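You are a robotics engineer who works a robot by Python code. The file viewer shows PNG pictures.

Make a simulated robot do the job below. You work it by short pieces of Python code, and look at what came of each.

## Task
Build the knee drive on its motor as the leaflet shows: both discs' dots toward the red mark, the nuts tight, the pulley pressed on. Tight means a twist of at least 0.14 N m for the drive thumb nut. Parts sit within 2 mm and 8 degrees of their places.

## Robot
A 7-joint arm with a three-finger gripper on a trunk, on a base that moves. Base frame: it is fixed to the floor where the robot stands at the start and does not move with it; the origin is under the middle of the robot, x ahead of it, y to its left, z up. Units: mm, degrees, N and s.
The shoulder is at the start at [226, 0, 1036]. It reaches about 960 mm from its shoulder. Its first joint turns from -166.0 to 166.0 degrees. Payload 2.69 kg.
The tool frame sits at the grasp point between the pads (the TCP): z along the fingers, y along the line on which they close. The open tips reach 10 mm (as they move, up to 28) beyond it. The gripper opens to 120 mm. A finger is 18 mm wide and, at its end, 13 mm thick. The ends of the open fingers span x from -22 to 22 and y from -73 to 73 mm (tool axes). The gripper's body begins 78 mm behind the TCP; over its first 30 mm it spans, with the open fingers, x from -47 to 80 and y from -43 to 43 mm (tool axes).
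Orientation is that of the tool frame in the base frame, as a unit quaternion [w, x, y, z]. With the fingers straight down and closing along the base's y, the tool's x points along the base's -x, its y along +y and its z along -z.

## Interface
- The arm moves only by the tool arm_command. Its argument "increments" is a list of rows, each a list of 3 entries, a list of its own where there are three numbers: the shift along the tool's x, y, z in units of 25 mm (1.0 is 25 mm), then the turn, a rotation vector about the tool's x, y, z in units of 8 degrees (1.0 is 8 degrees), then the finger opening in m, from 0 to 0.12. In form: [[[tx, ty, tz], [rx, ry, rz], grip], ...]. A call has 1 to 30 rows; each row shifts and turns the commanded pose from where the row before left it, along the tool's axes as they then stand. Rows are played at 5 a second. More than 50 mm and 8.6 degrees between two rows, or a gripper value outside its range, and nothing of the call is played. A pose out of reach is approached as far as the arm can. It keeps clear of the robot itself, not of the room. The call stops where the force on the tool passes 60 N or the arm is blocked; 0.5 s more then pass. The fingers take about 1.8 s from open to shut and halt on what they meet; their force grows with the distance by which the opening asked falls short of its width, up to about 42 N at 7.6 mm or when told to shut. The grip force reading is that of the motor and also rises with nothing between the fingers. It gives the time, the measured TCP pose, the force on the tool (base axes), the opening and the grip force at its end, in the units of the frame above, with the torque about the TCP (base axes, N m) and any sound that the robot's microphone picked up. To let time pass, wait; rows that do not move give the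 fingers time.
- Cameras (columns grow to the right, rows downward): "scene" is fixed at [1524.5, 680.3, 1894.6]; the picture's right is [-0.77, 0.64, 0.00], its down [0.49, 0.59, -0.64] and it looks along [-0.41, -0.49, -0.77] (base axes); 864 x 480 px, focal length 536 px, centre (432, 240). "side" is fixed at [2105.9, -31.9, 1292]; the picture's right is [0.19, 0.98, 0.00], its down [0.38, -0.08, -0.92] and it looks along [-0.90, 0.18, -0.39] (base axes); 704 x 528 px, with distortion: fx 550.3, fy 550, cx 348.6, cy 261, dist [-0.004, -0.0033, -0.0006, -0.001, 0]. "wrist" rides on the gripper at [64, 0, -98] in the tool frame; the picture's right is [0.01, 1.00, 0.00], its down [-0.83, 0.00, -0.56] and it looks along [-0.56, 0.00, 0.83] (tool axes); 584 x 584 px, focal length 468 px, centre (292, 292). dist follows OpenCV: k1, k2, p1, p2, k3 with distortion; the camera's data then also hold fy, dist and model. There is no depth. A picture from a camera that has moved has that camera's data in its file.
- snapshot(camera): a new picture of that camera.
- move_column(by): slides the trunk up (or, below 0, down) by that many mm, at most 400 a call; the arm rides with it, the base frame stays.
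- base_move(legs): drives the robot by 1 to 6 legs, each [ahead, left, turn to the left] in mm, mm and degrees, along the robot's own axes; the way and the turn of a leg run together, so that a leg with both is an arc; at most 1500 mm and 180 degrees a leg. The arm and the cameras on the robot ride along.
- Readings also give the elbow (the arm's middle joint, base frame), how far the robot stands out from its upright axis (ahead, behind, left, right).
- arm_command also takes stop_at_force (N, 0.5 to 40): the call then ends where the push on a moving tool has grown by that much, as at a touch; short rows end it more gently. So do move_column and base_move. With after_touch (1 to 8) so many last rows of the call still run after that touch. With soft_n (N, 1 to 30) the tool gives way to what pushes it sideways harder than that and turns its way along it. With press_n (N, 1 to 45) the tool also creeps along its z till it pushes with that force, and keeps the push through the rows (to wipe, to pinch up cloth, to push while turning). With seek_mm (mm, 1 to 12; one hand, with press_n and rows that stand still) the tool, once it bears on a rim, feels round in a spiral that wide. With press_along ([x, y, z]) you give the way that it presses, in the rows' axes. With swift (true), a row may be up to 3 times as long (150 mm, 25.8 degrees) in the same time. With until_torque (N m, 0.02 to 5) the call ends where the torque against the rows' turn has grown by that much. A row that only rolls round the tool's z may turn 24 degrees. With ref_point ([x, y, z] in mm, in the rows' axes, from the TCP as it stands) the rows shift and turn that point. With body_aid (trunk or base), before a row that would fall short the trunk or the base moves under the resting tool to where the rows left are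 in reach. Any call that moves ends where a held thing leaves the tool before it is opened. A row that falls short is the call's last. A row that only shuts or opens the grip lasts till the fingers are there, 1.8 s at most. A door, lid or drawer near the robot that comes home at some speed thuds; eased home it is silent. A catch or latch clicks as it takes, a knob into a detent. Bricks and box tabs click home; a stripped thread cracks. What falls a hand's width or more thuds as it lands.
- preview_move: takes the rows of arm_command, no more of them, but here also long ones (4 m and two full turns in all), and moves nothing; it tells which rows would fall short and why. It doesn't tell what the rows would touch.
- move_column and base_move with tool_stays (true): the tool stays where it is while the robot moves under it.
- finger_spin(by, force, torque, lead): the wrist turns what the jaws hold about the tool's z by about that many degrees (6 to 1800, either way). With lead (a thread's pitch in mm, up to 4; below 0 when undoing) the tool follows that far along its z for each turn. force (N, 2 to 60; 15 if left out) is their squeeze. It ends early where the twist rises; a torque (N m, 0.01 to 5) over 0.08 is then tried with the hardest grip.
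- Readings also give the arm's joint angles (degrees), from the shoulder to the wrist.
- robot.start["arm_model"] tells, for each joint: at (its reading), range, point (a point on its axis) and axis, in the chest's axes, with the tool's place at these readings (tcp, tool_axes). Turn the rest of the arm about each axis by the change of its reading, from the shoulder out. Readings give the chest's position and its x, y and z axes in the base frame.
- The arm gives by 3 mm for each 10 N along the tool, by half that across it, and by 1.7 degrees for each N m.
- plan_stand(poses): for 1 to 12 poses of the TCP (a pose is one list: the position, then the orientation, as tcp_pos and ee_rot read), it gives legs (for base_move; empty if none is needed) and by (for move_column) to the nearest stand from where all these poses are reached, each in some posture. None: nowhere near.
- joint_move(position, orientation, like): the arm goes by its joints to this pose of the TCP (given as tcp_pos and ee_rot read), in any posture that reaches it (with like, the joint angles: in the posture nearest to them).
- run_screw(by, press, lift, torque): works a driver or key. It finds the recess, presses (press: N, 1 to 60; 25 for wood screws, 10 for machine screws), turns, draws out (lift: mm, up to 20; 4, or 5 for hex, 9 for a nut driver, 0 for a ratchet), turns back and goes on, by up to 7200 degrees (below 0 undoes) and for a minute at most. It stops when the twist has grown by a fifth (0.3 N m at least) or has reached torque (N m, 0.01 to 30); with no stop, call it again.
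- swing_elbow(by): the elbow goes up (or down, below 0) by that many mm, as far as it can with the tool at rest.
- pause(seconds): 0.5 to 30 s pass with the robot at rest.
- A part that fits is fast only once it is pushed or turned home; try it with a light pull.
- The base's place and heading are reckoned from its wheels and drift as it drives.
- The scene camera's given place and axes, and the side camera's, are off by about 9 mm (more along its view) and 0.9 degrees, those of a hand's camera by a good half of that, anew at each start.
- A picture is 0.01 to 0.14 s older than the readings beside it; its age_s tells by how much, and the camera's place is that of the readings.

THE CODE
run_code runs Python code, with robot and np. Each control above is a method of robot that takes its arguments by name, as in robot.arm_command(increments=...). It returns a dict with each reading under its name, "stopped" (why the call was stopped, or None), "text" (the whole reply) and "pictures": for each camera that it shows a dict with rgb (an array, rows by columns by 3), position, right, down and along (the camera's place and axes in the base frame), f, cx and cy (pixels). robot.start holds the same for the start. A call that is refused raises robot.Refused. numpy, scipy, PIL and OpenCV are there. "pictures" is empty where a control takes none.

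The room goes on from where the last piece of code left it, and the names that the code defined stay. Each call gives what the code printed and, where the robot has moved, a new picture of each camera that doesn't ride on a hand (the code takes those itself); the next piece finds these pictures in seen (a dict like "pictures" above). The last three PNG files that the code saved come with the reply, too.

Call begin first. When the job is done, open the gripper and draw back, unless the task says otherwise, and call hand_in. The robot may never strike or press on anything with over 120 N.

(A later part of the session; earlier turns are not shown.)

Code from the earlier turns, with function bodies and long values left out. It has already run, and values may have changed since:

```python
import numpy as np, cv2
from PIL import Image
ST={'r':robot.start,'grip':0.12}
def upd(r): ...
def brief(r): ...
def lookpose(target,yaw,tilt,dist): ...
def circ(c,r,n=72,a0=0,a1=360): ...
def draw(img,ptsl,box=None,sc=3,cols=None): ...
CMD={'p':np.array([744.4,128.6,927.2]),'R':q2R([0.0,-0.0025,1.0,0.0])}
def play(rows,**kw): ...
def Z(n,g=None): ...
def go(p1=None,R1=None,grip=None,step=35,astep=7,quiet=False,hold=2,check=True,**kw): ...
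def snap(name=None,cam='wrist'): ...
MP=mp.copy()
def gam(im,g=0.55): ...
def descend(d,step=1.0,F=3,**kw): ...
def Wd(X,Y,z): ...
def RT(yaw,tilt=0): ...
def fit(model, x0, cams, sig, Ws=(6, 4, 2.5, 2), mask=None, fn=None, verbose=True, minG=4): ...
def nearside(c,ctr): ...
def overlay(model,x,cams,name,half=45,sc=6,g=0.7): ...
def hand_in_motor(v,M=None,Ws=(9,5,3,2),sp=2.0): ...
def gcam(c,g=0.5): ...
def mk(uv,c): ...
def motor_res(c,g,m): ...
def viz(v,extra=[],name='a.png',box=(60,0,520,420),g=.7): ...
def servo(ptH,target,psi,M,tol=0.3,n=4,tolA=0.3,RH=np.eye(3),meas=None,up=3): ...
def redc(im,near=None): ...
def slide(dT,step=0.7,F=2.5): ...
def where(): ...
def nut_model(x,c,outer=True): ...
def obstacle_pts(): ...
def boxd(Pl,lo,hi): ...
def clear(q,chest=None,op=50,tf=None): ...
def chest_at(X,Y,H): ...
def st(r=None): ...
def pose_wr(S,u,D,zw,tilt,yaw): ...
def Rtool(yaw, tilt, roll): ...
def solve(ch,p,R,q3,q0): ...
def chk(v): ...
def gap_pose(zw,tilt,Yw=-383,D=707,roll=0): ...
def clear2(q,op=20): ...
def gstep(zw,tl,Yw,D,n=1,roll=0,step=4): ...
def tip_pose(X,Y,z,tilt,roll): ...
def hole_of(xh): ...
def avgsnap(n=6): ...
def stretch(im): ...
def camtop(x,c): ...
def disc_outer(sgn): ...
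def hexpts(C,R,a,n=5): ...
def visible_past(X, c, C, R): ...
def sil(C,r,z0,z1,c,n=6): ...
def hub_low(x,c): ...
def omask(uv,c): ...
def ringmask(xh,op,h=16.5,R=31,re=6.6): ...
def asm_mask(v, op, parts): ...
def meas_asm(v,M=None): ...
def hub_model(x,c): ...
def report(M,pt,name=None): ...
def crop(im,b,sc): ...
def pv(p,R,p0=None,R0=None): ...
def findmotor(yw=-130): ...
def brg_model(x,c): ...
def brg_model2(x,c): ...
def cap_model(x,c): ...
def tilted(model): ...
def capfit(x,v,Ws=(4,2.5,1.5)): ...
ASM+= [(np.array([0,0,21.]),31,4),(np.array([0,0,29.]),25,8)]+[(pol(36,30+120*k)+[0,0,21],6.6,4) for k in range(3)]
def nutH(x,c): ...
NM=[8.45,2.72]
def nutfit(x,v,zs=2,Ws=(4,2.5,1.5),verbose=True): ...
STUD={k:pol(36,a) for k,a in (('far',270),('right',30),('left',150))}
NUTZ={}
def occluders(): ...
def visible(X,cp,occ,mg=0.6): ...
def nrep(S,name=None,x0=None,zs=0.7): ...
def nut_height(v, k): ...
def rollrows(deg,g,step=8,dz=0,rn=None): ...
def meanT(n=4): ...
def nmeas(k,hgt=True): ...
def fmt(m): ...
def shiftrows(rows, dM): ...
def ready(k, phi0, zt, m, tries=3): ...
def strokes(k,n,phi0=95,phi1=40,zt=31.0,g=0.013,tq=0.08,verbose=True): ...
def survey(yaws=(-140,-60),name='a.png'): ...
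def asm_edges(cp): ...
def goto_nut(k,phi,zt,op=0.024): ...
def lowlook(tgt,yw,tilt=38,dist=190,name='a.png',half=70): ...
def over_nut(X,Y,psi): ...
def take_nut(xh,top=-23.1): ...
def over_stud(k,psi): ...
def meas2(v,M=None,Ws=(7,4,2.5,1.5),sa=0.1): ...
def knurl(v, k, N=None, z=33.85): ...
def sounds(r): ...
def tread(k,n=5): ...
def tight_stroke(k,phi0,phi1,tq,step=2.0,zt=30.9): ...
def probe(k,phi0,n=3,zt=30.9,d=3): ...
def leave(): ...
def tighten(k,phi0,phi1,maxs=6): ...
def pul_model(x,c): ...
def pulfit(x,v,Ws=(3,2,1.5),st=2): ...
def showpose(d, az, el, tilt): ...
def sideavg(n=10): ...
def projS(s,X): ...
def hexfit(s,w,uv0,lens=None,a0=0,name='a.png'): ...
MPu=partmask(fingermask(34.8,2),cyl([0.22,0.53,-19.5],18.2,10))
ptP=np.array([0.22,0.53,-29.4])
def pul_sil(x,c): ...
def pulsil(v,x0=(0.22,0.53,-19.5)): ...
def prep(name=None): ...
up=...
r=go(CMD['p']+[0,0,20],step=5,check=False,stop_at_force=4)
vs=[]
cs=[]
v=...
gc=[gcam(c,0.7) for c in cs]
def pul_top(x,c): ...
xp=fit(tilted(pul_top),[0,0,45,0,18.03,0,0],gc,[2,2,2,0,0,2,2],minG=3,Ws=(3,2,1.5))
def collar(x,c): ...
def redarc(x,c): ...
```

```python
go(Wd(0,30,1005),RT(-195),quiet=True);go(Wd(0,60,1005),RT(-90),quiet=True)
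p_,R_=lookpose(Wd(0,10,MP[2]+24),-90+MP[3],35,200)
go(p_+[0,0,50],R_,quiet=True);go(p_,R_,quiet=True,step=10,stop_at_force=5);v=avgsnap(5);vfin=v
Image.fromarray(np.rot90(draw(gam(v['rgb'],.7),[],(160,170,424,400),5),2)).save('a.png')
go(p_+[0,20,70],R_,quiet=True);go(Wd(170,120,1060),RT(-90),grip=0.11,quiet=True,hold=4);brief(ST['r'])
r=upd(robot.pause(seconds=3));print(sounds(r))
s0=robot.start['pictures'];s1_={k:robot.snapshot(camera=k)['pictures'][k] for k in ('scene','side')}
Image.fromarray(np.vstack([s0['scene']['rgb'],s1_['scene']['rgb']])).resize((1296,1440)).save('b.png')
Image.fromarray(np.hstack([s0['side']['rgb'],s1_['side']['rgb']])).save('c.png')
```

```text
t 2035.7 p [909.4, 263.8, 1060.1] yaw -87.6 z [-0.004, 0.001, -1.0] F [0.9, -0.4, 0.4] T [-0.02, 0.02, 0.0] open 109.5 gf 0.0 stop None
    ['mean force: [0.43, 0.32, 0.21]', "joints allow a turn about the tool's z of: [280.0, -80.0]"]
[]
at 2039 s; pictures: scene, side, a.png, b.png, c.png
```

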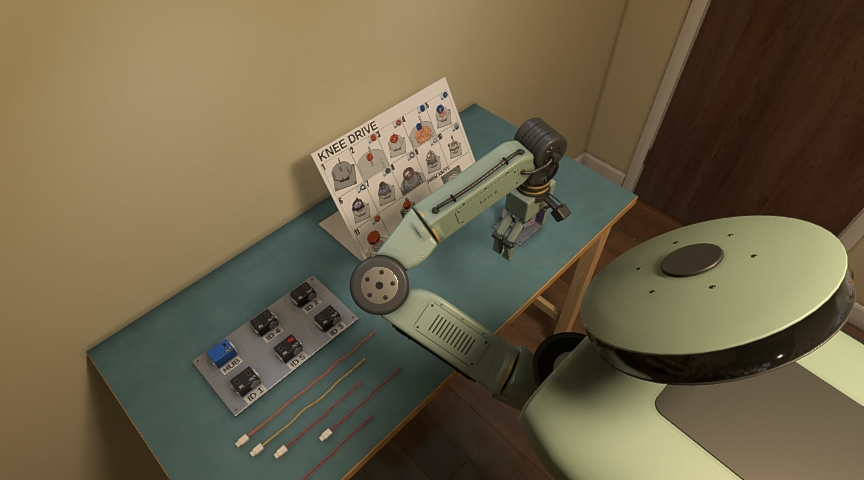

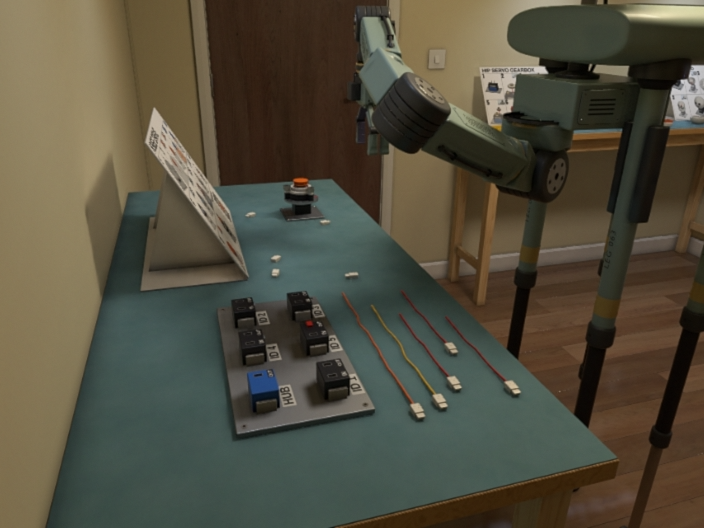

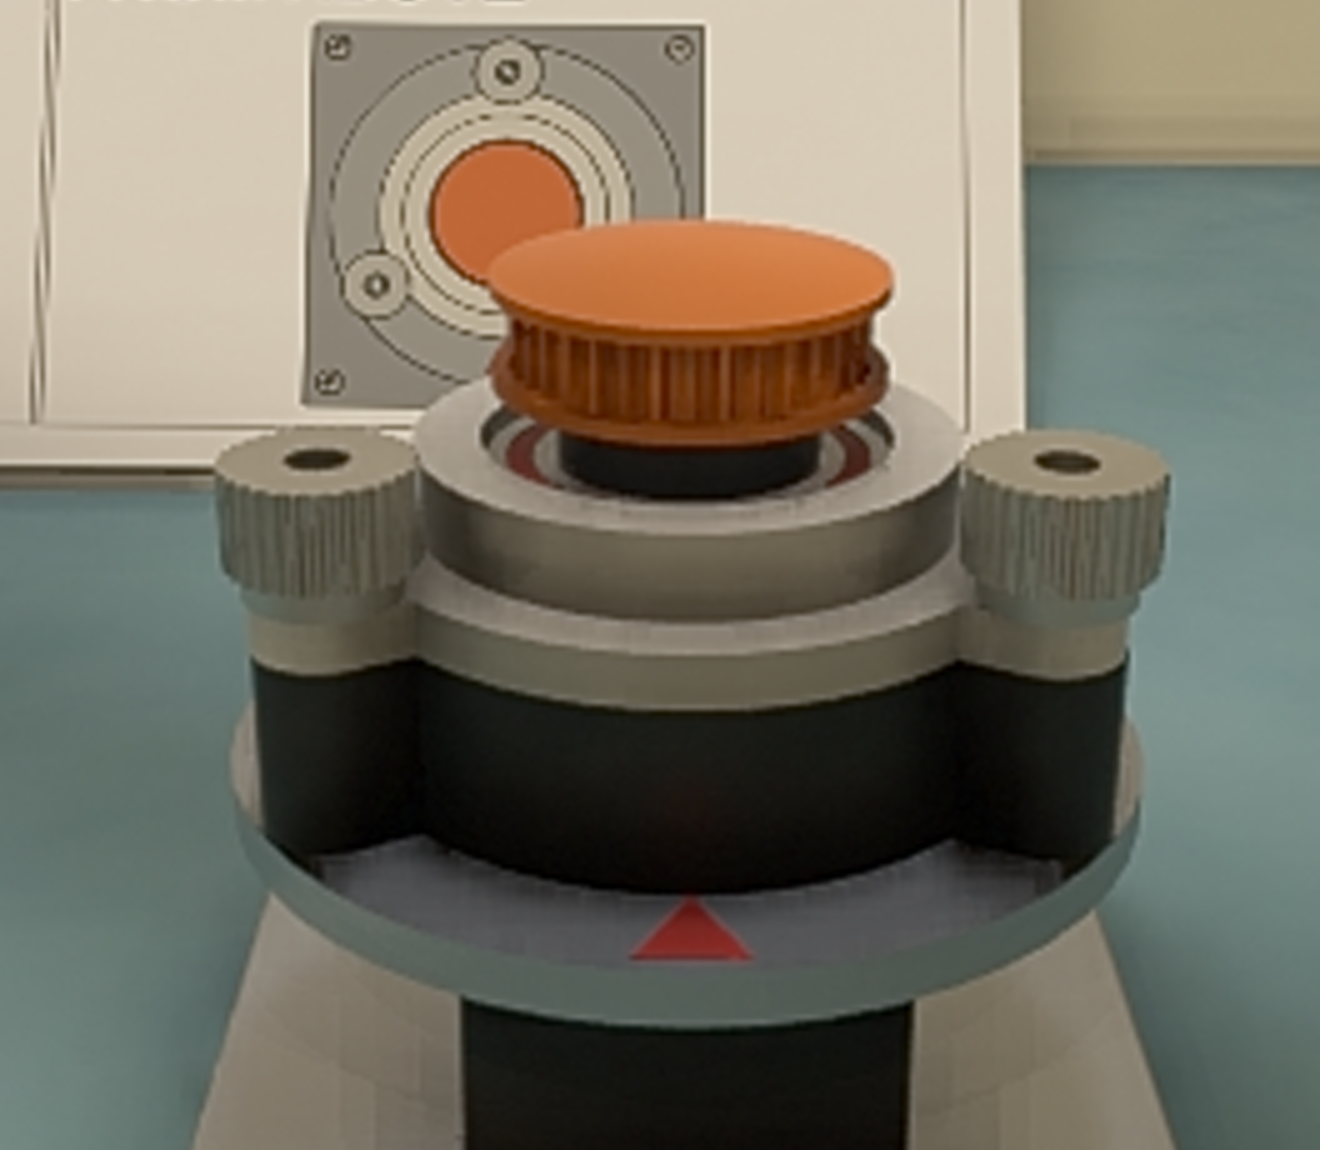

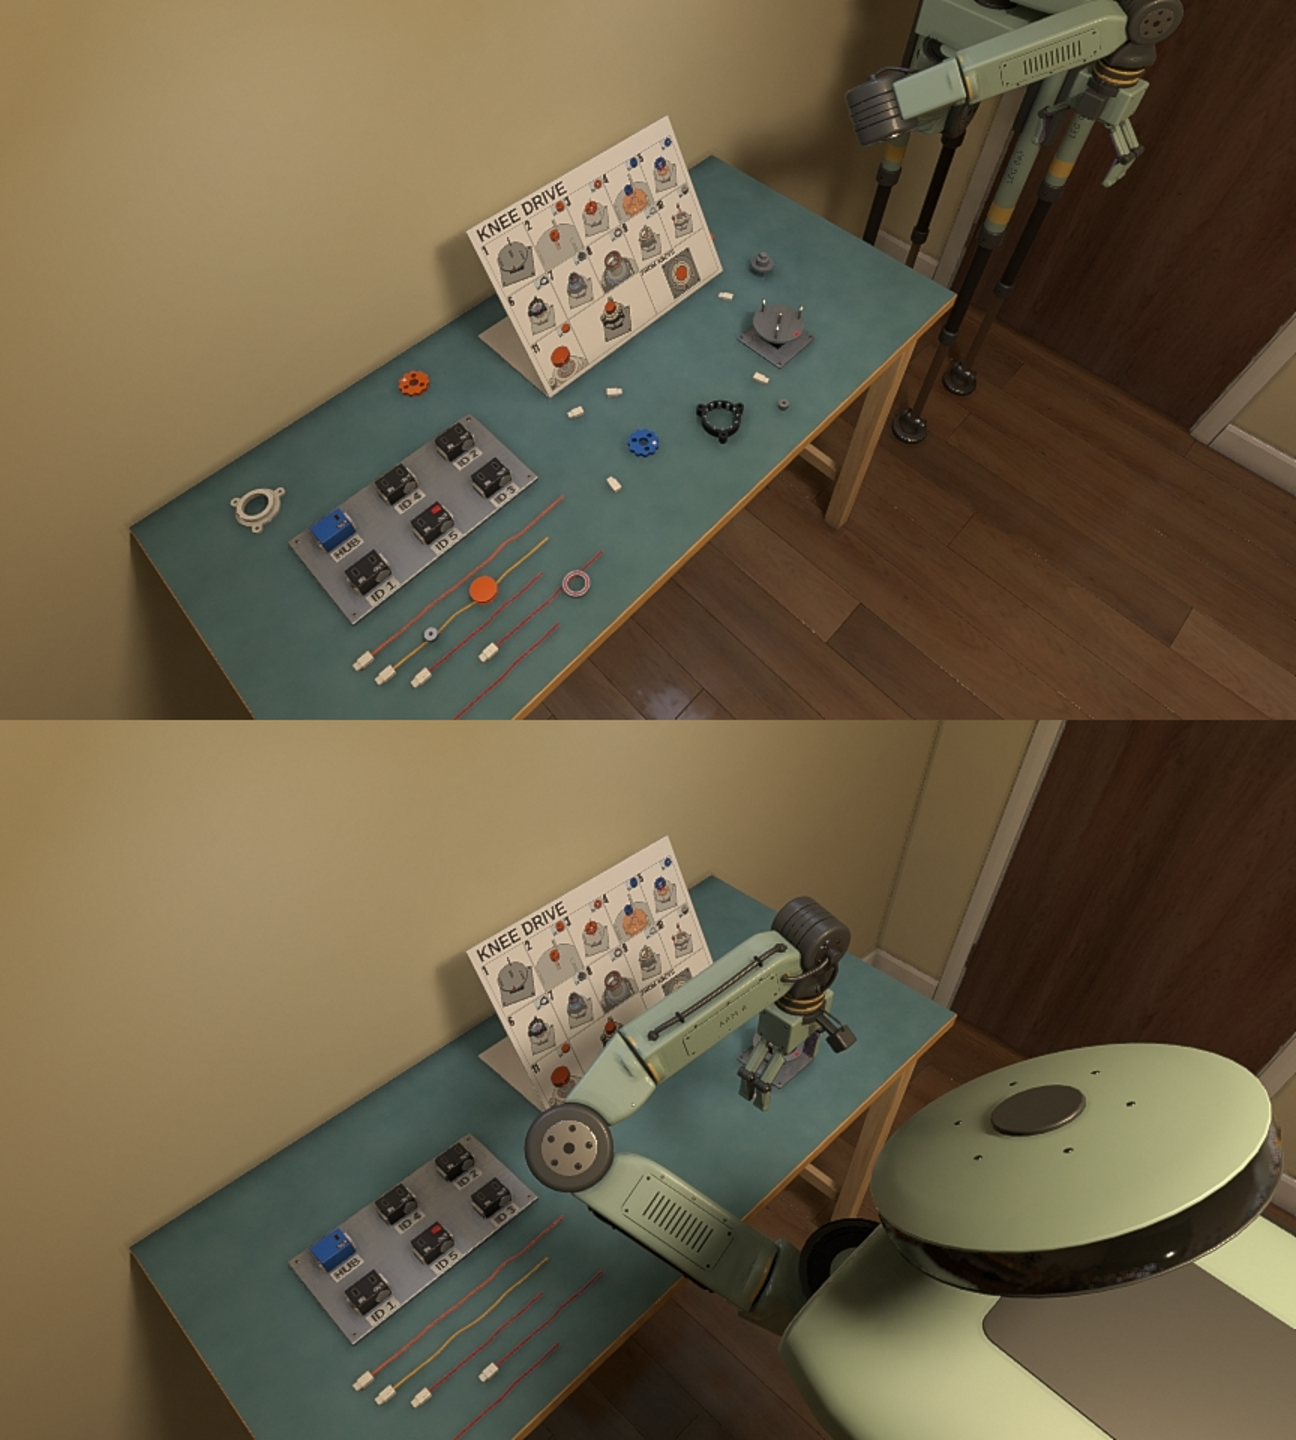

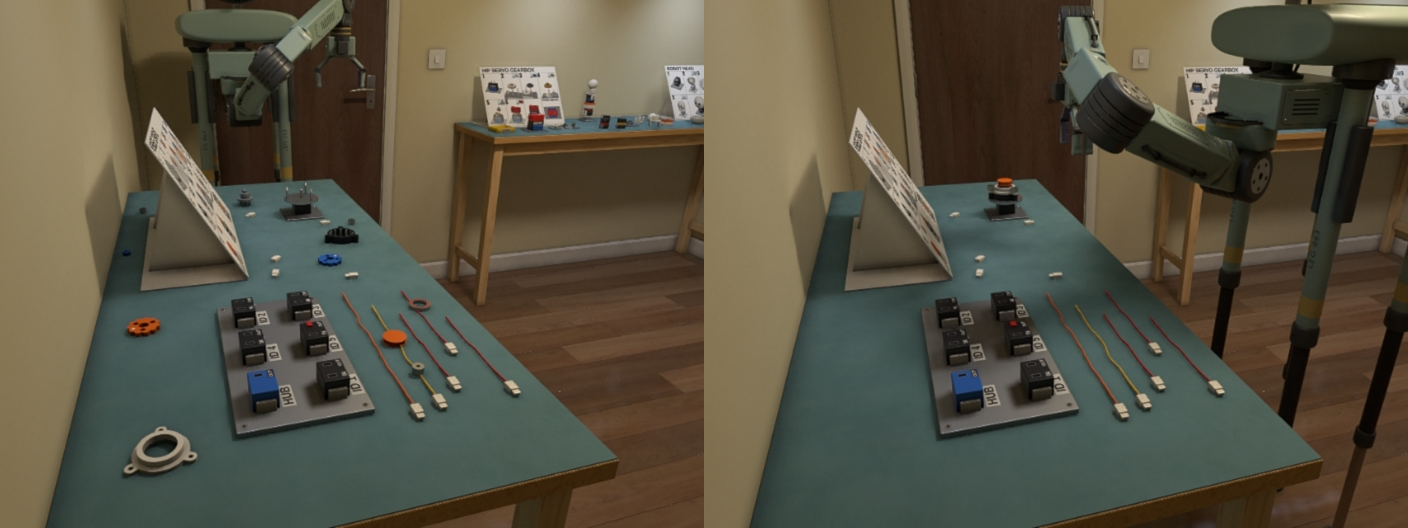

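Request:
hand_in()

```text
Handed in.
```

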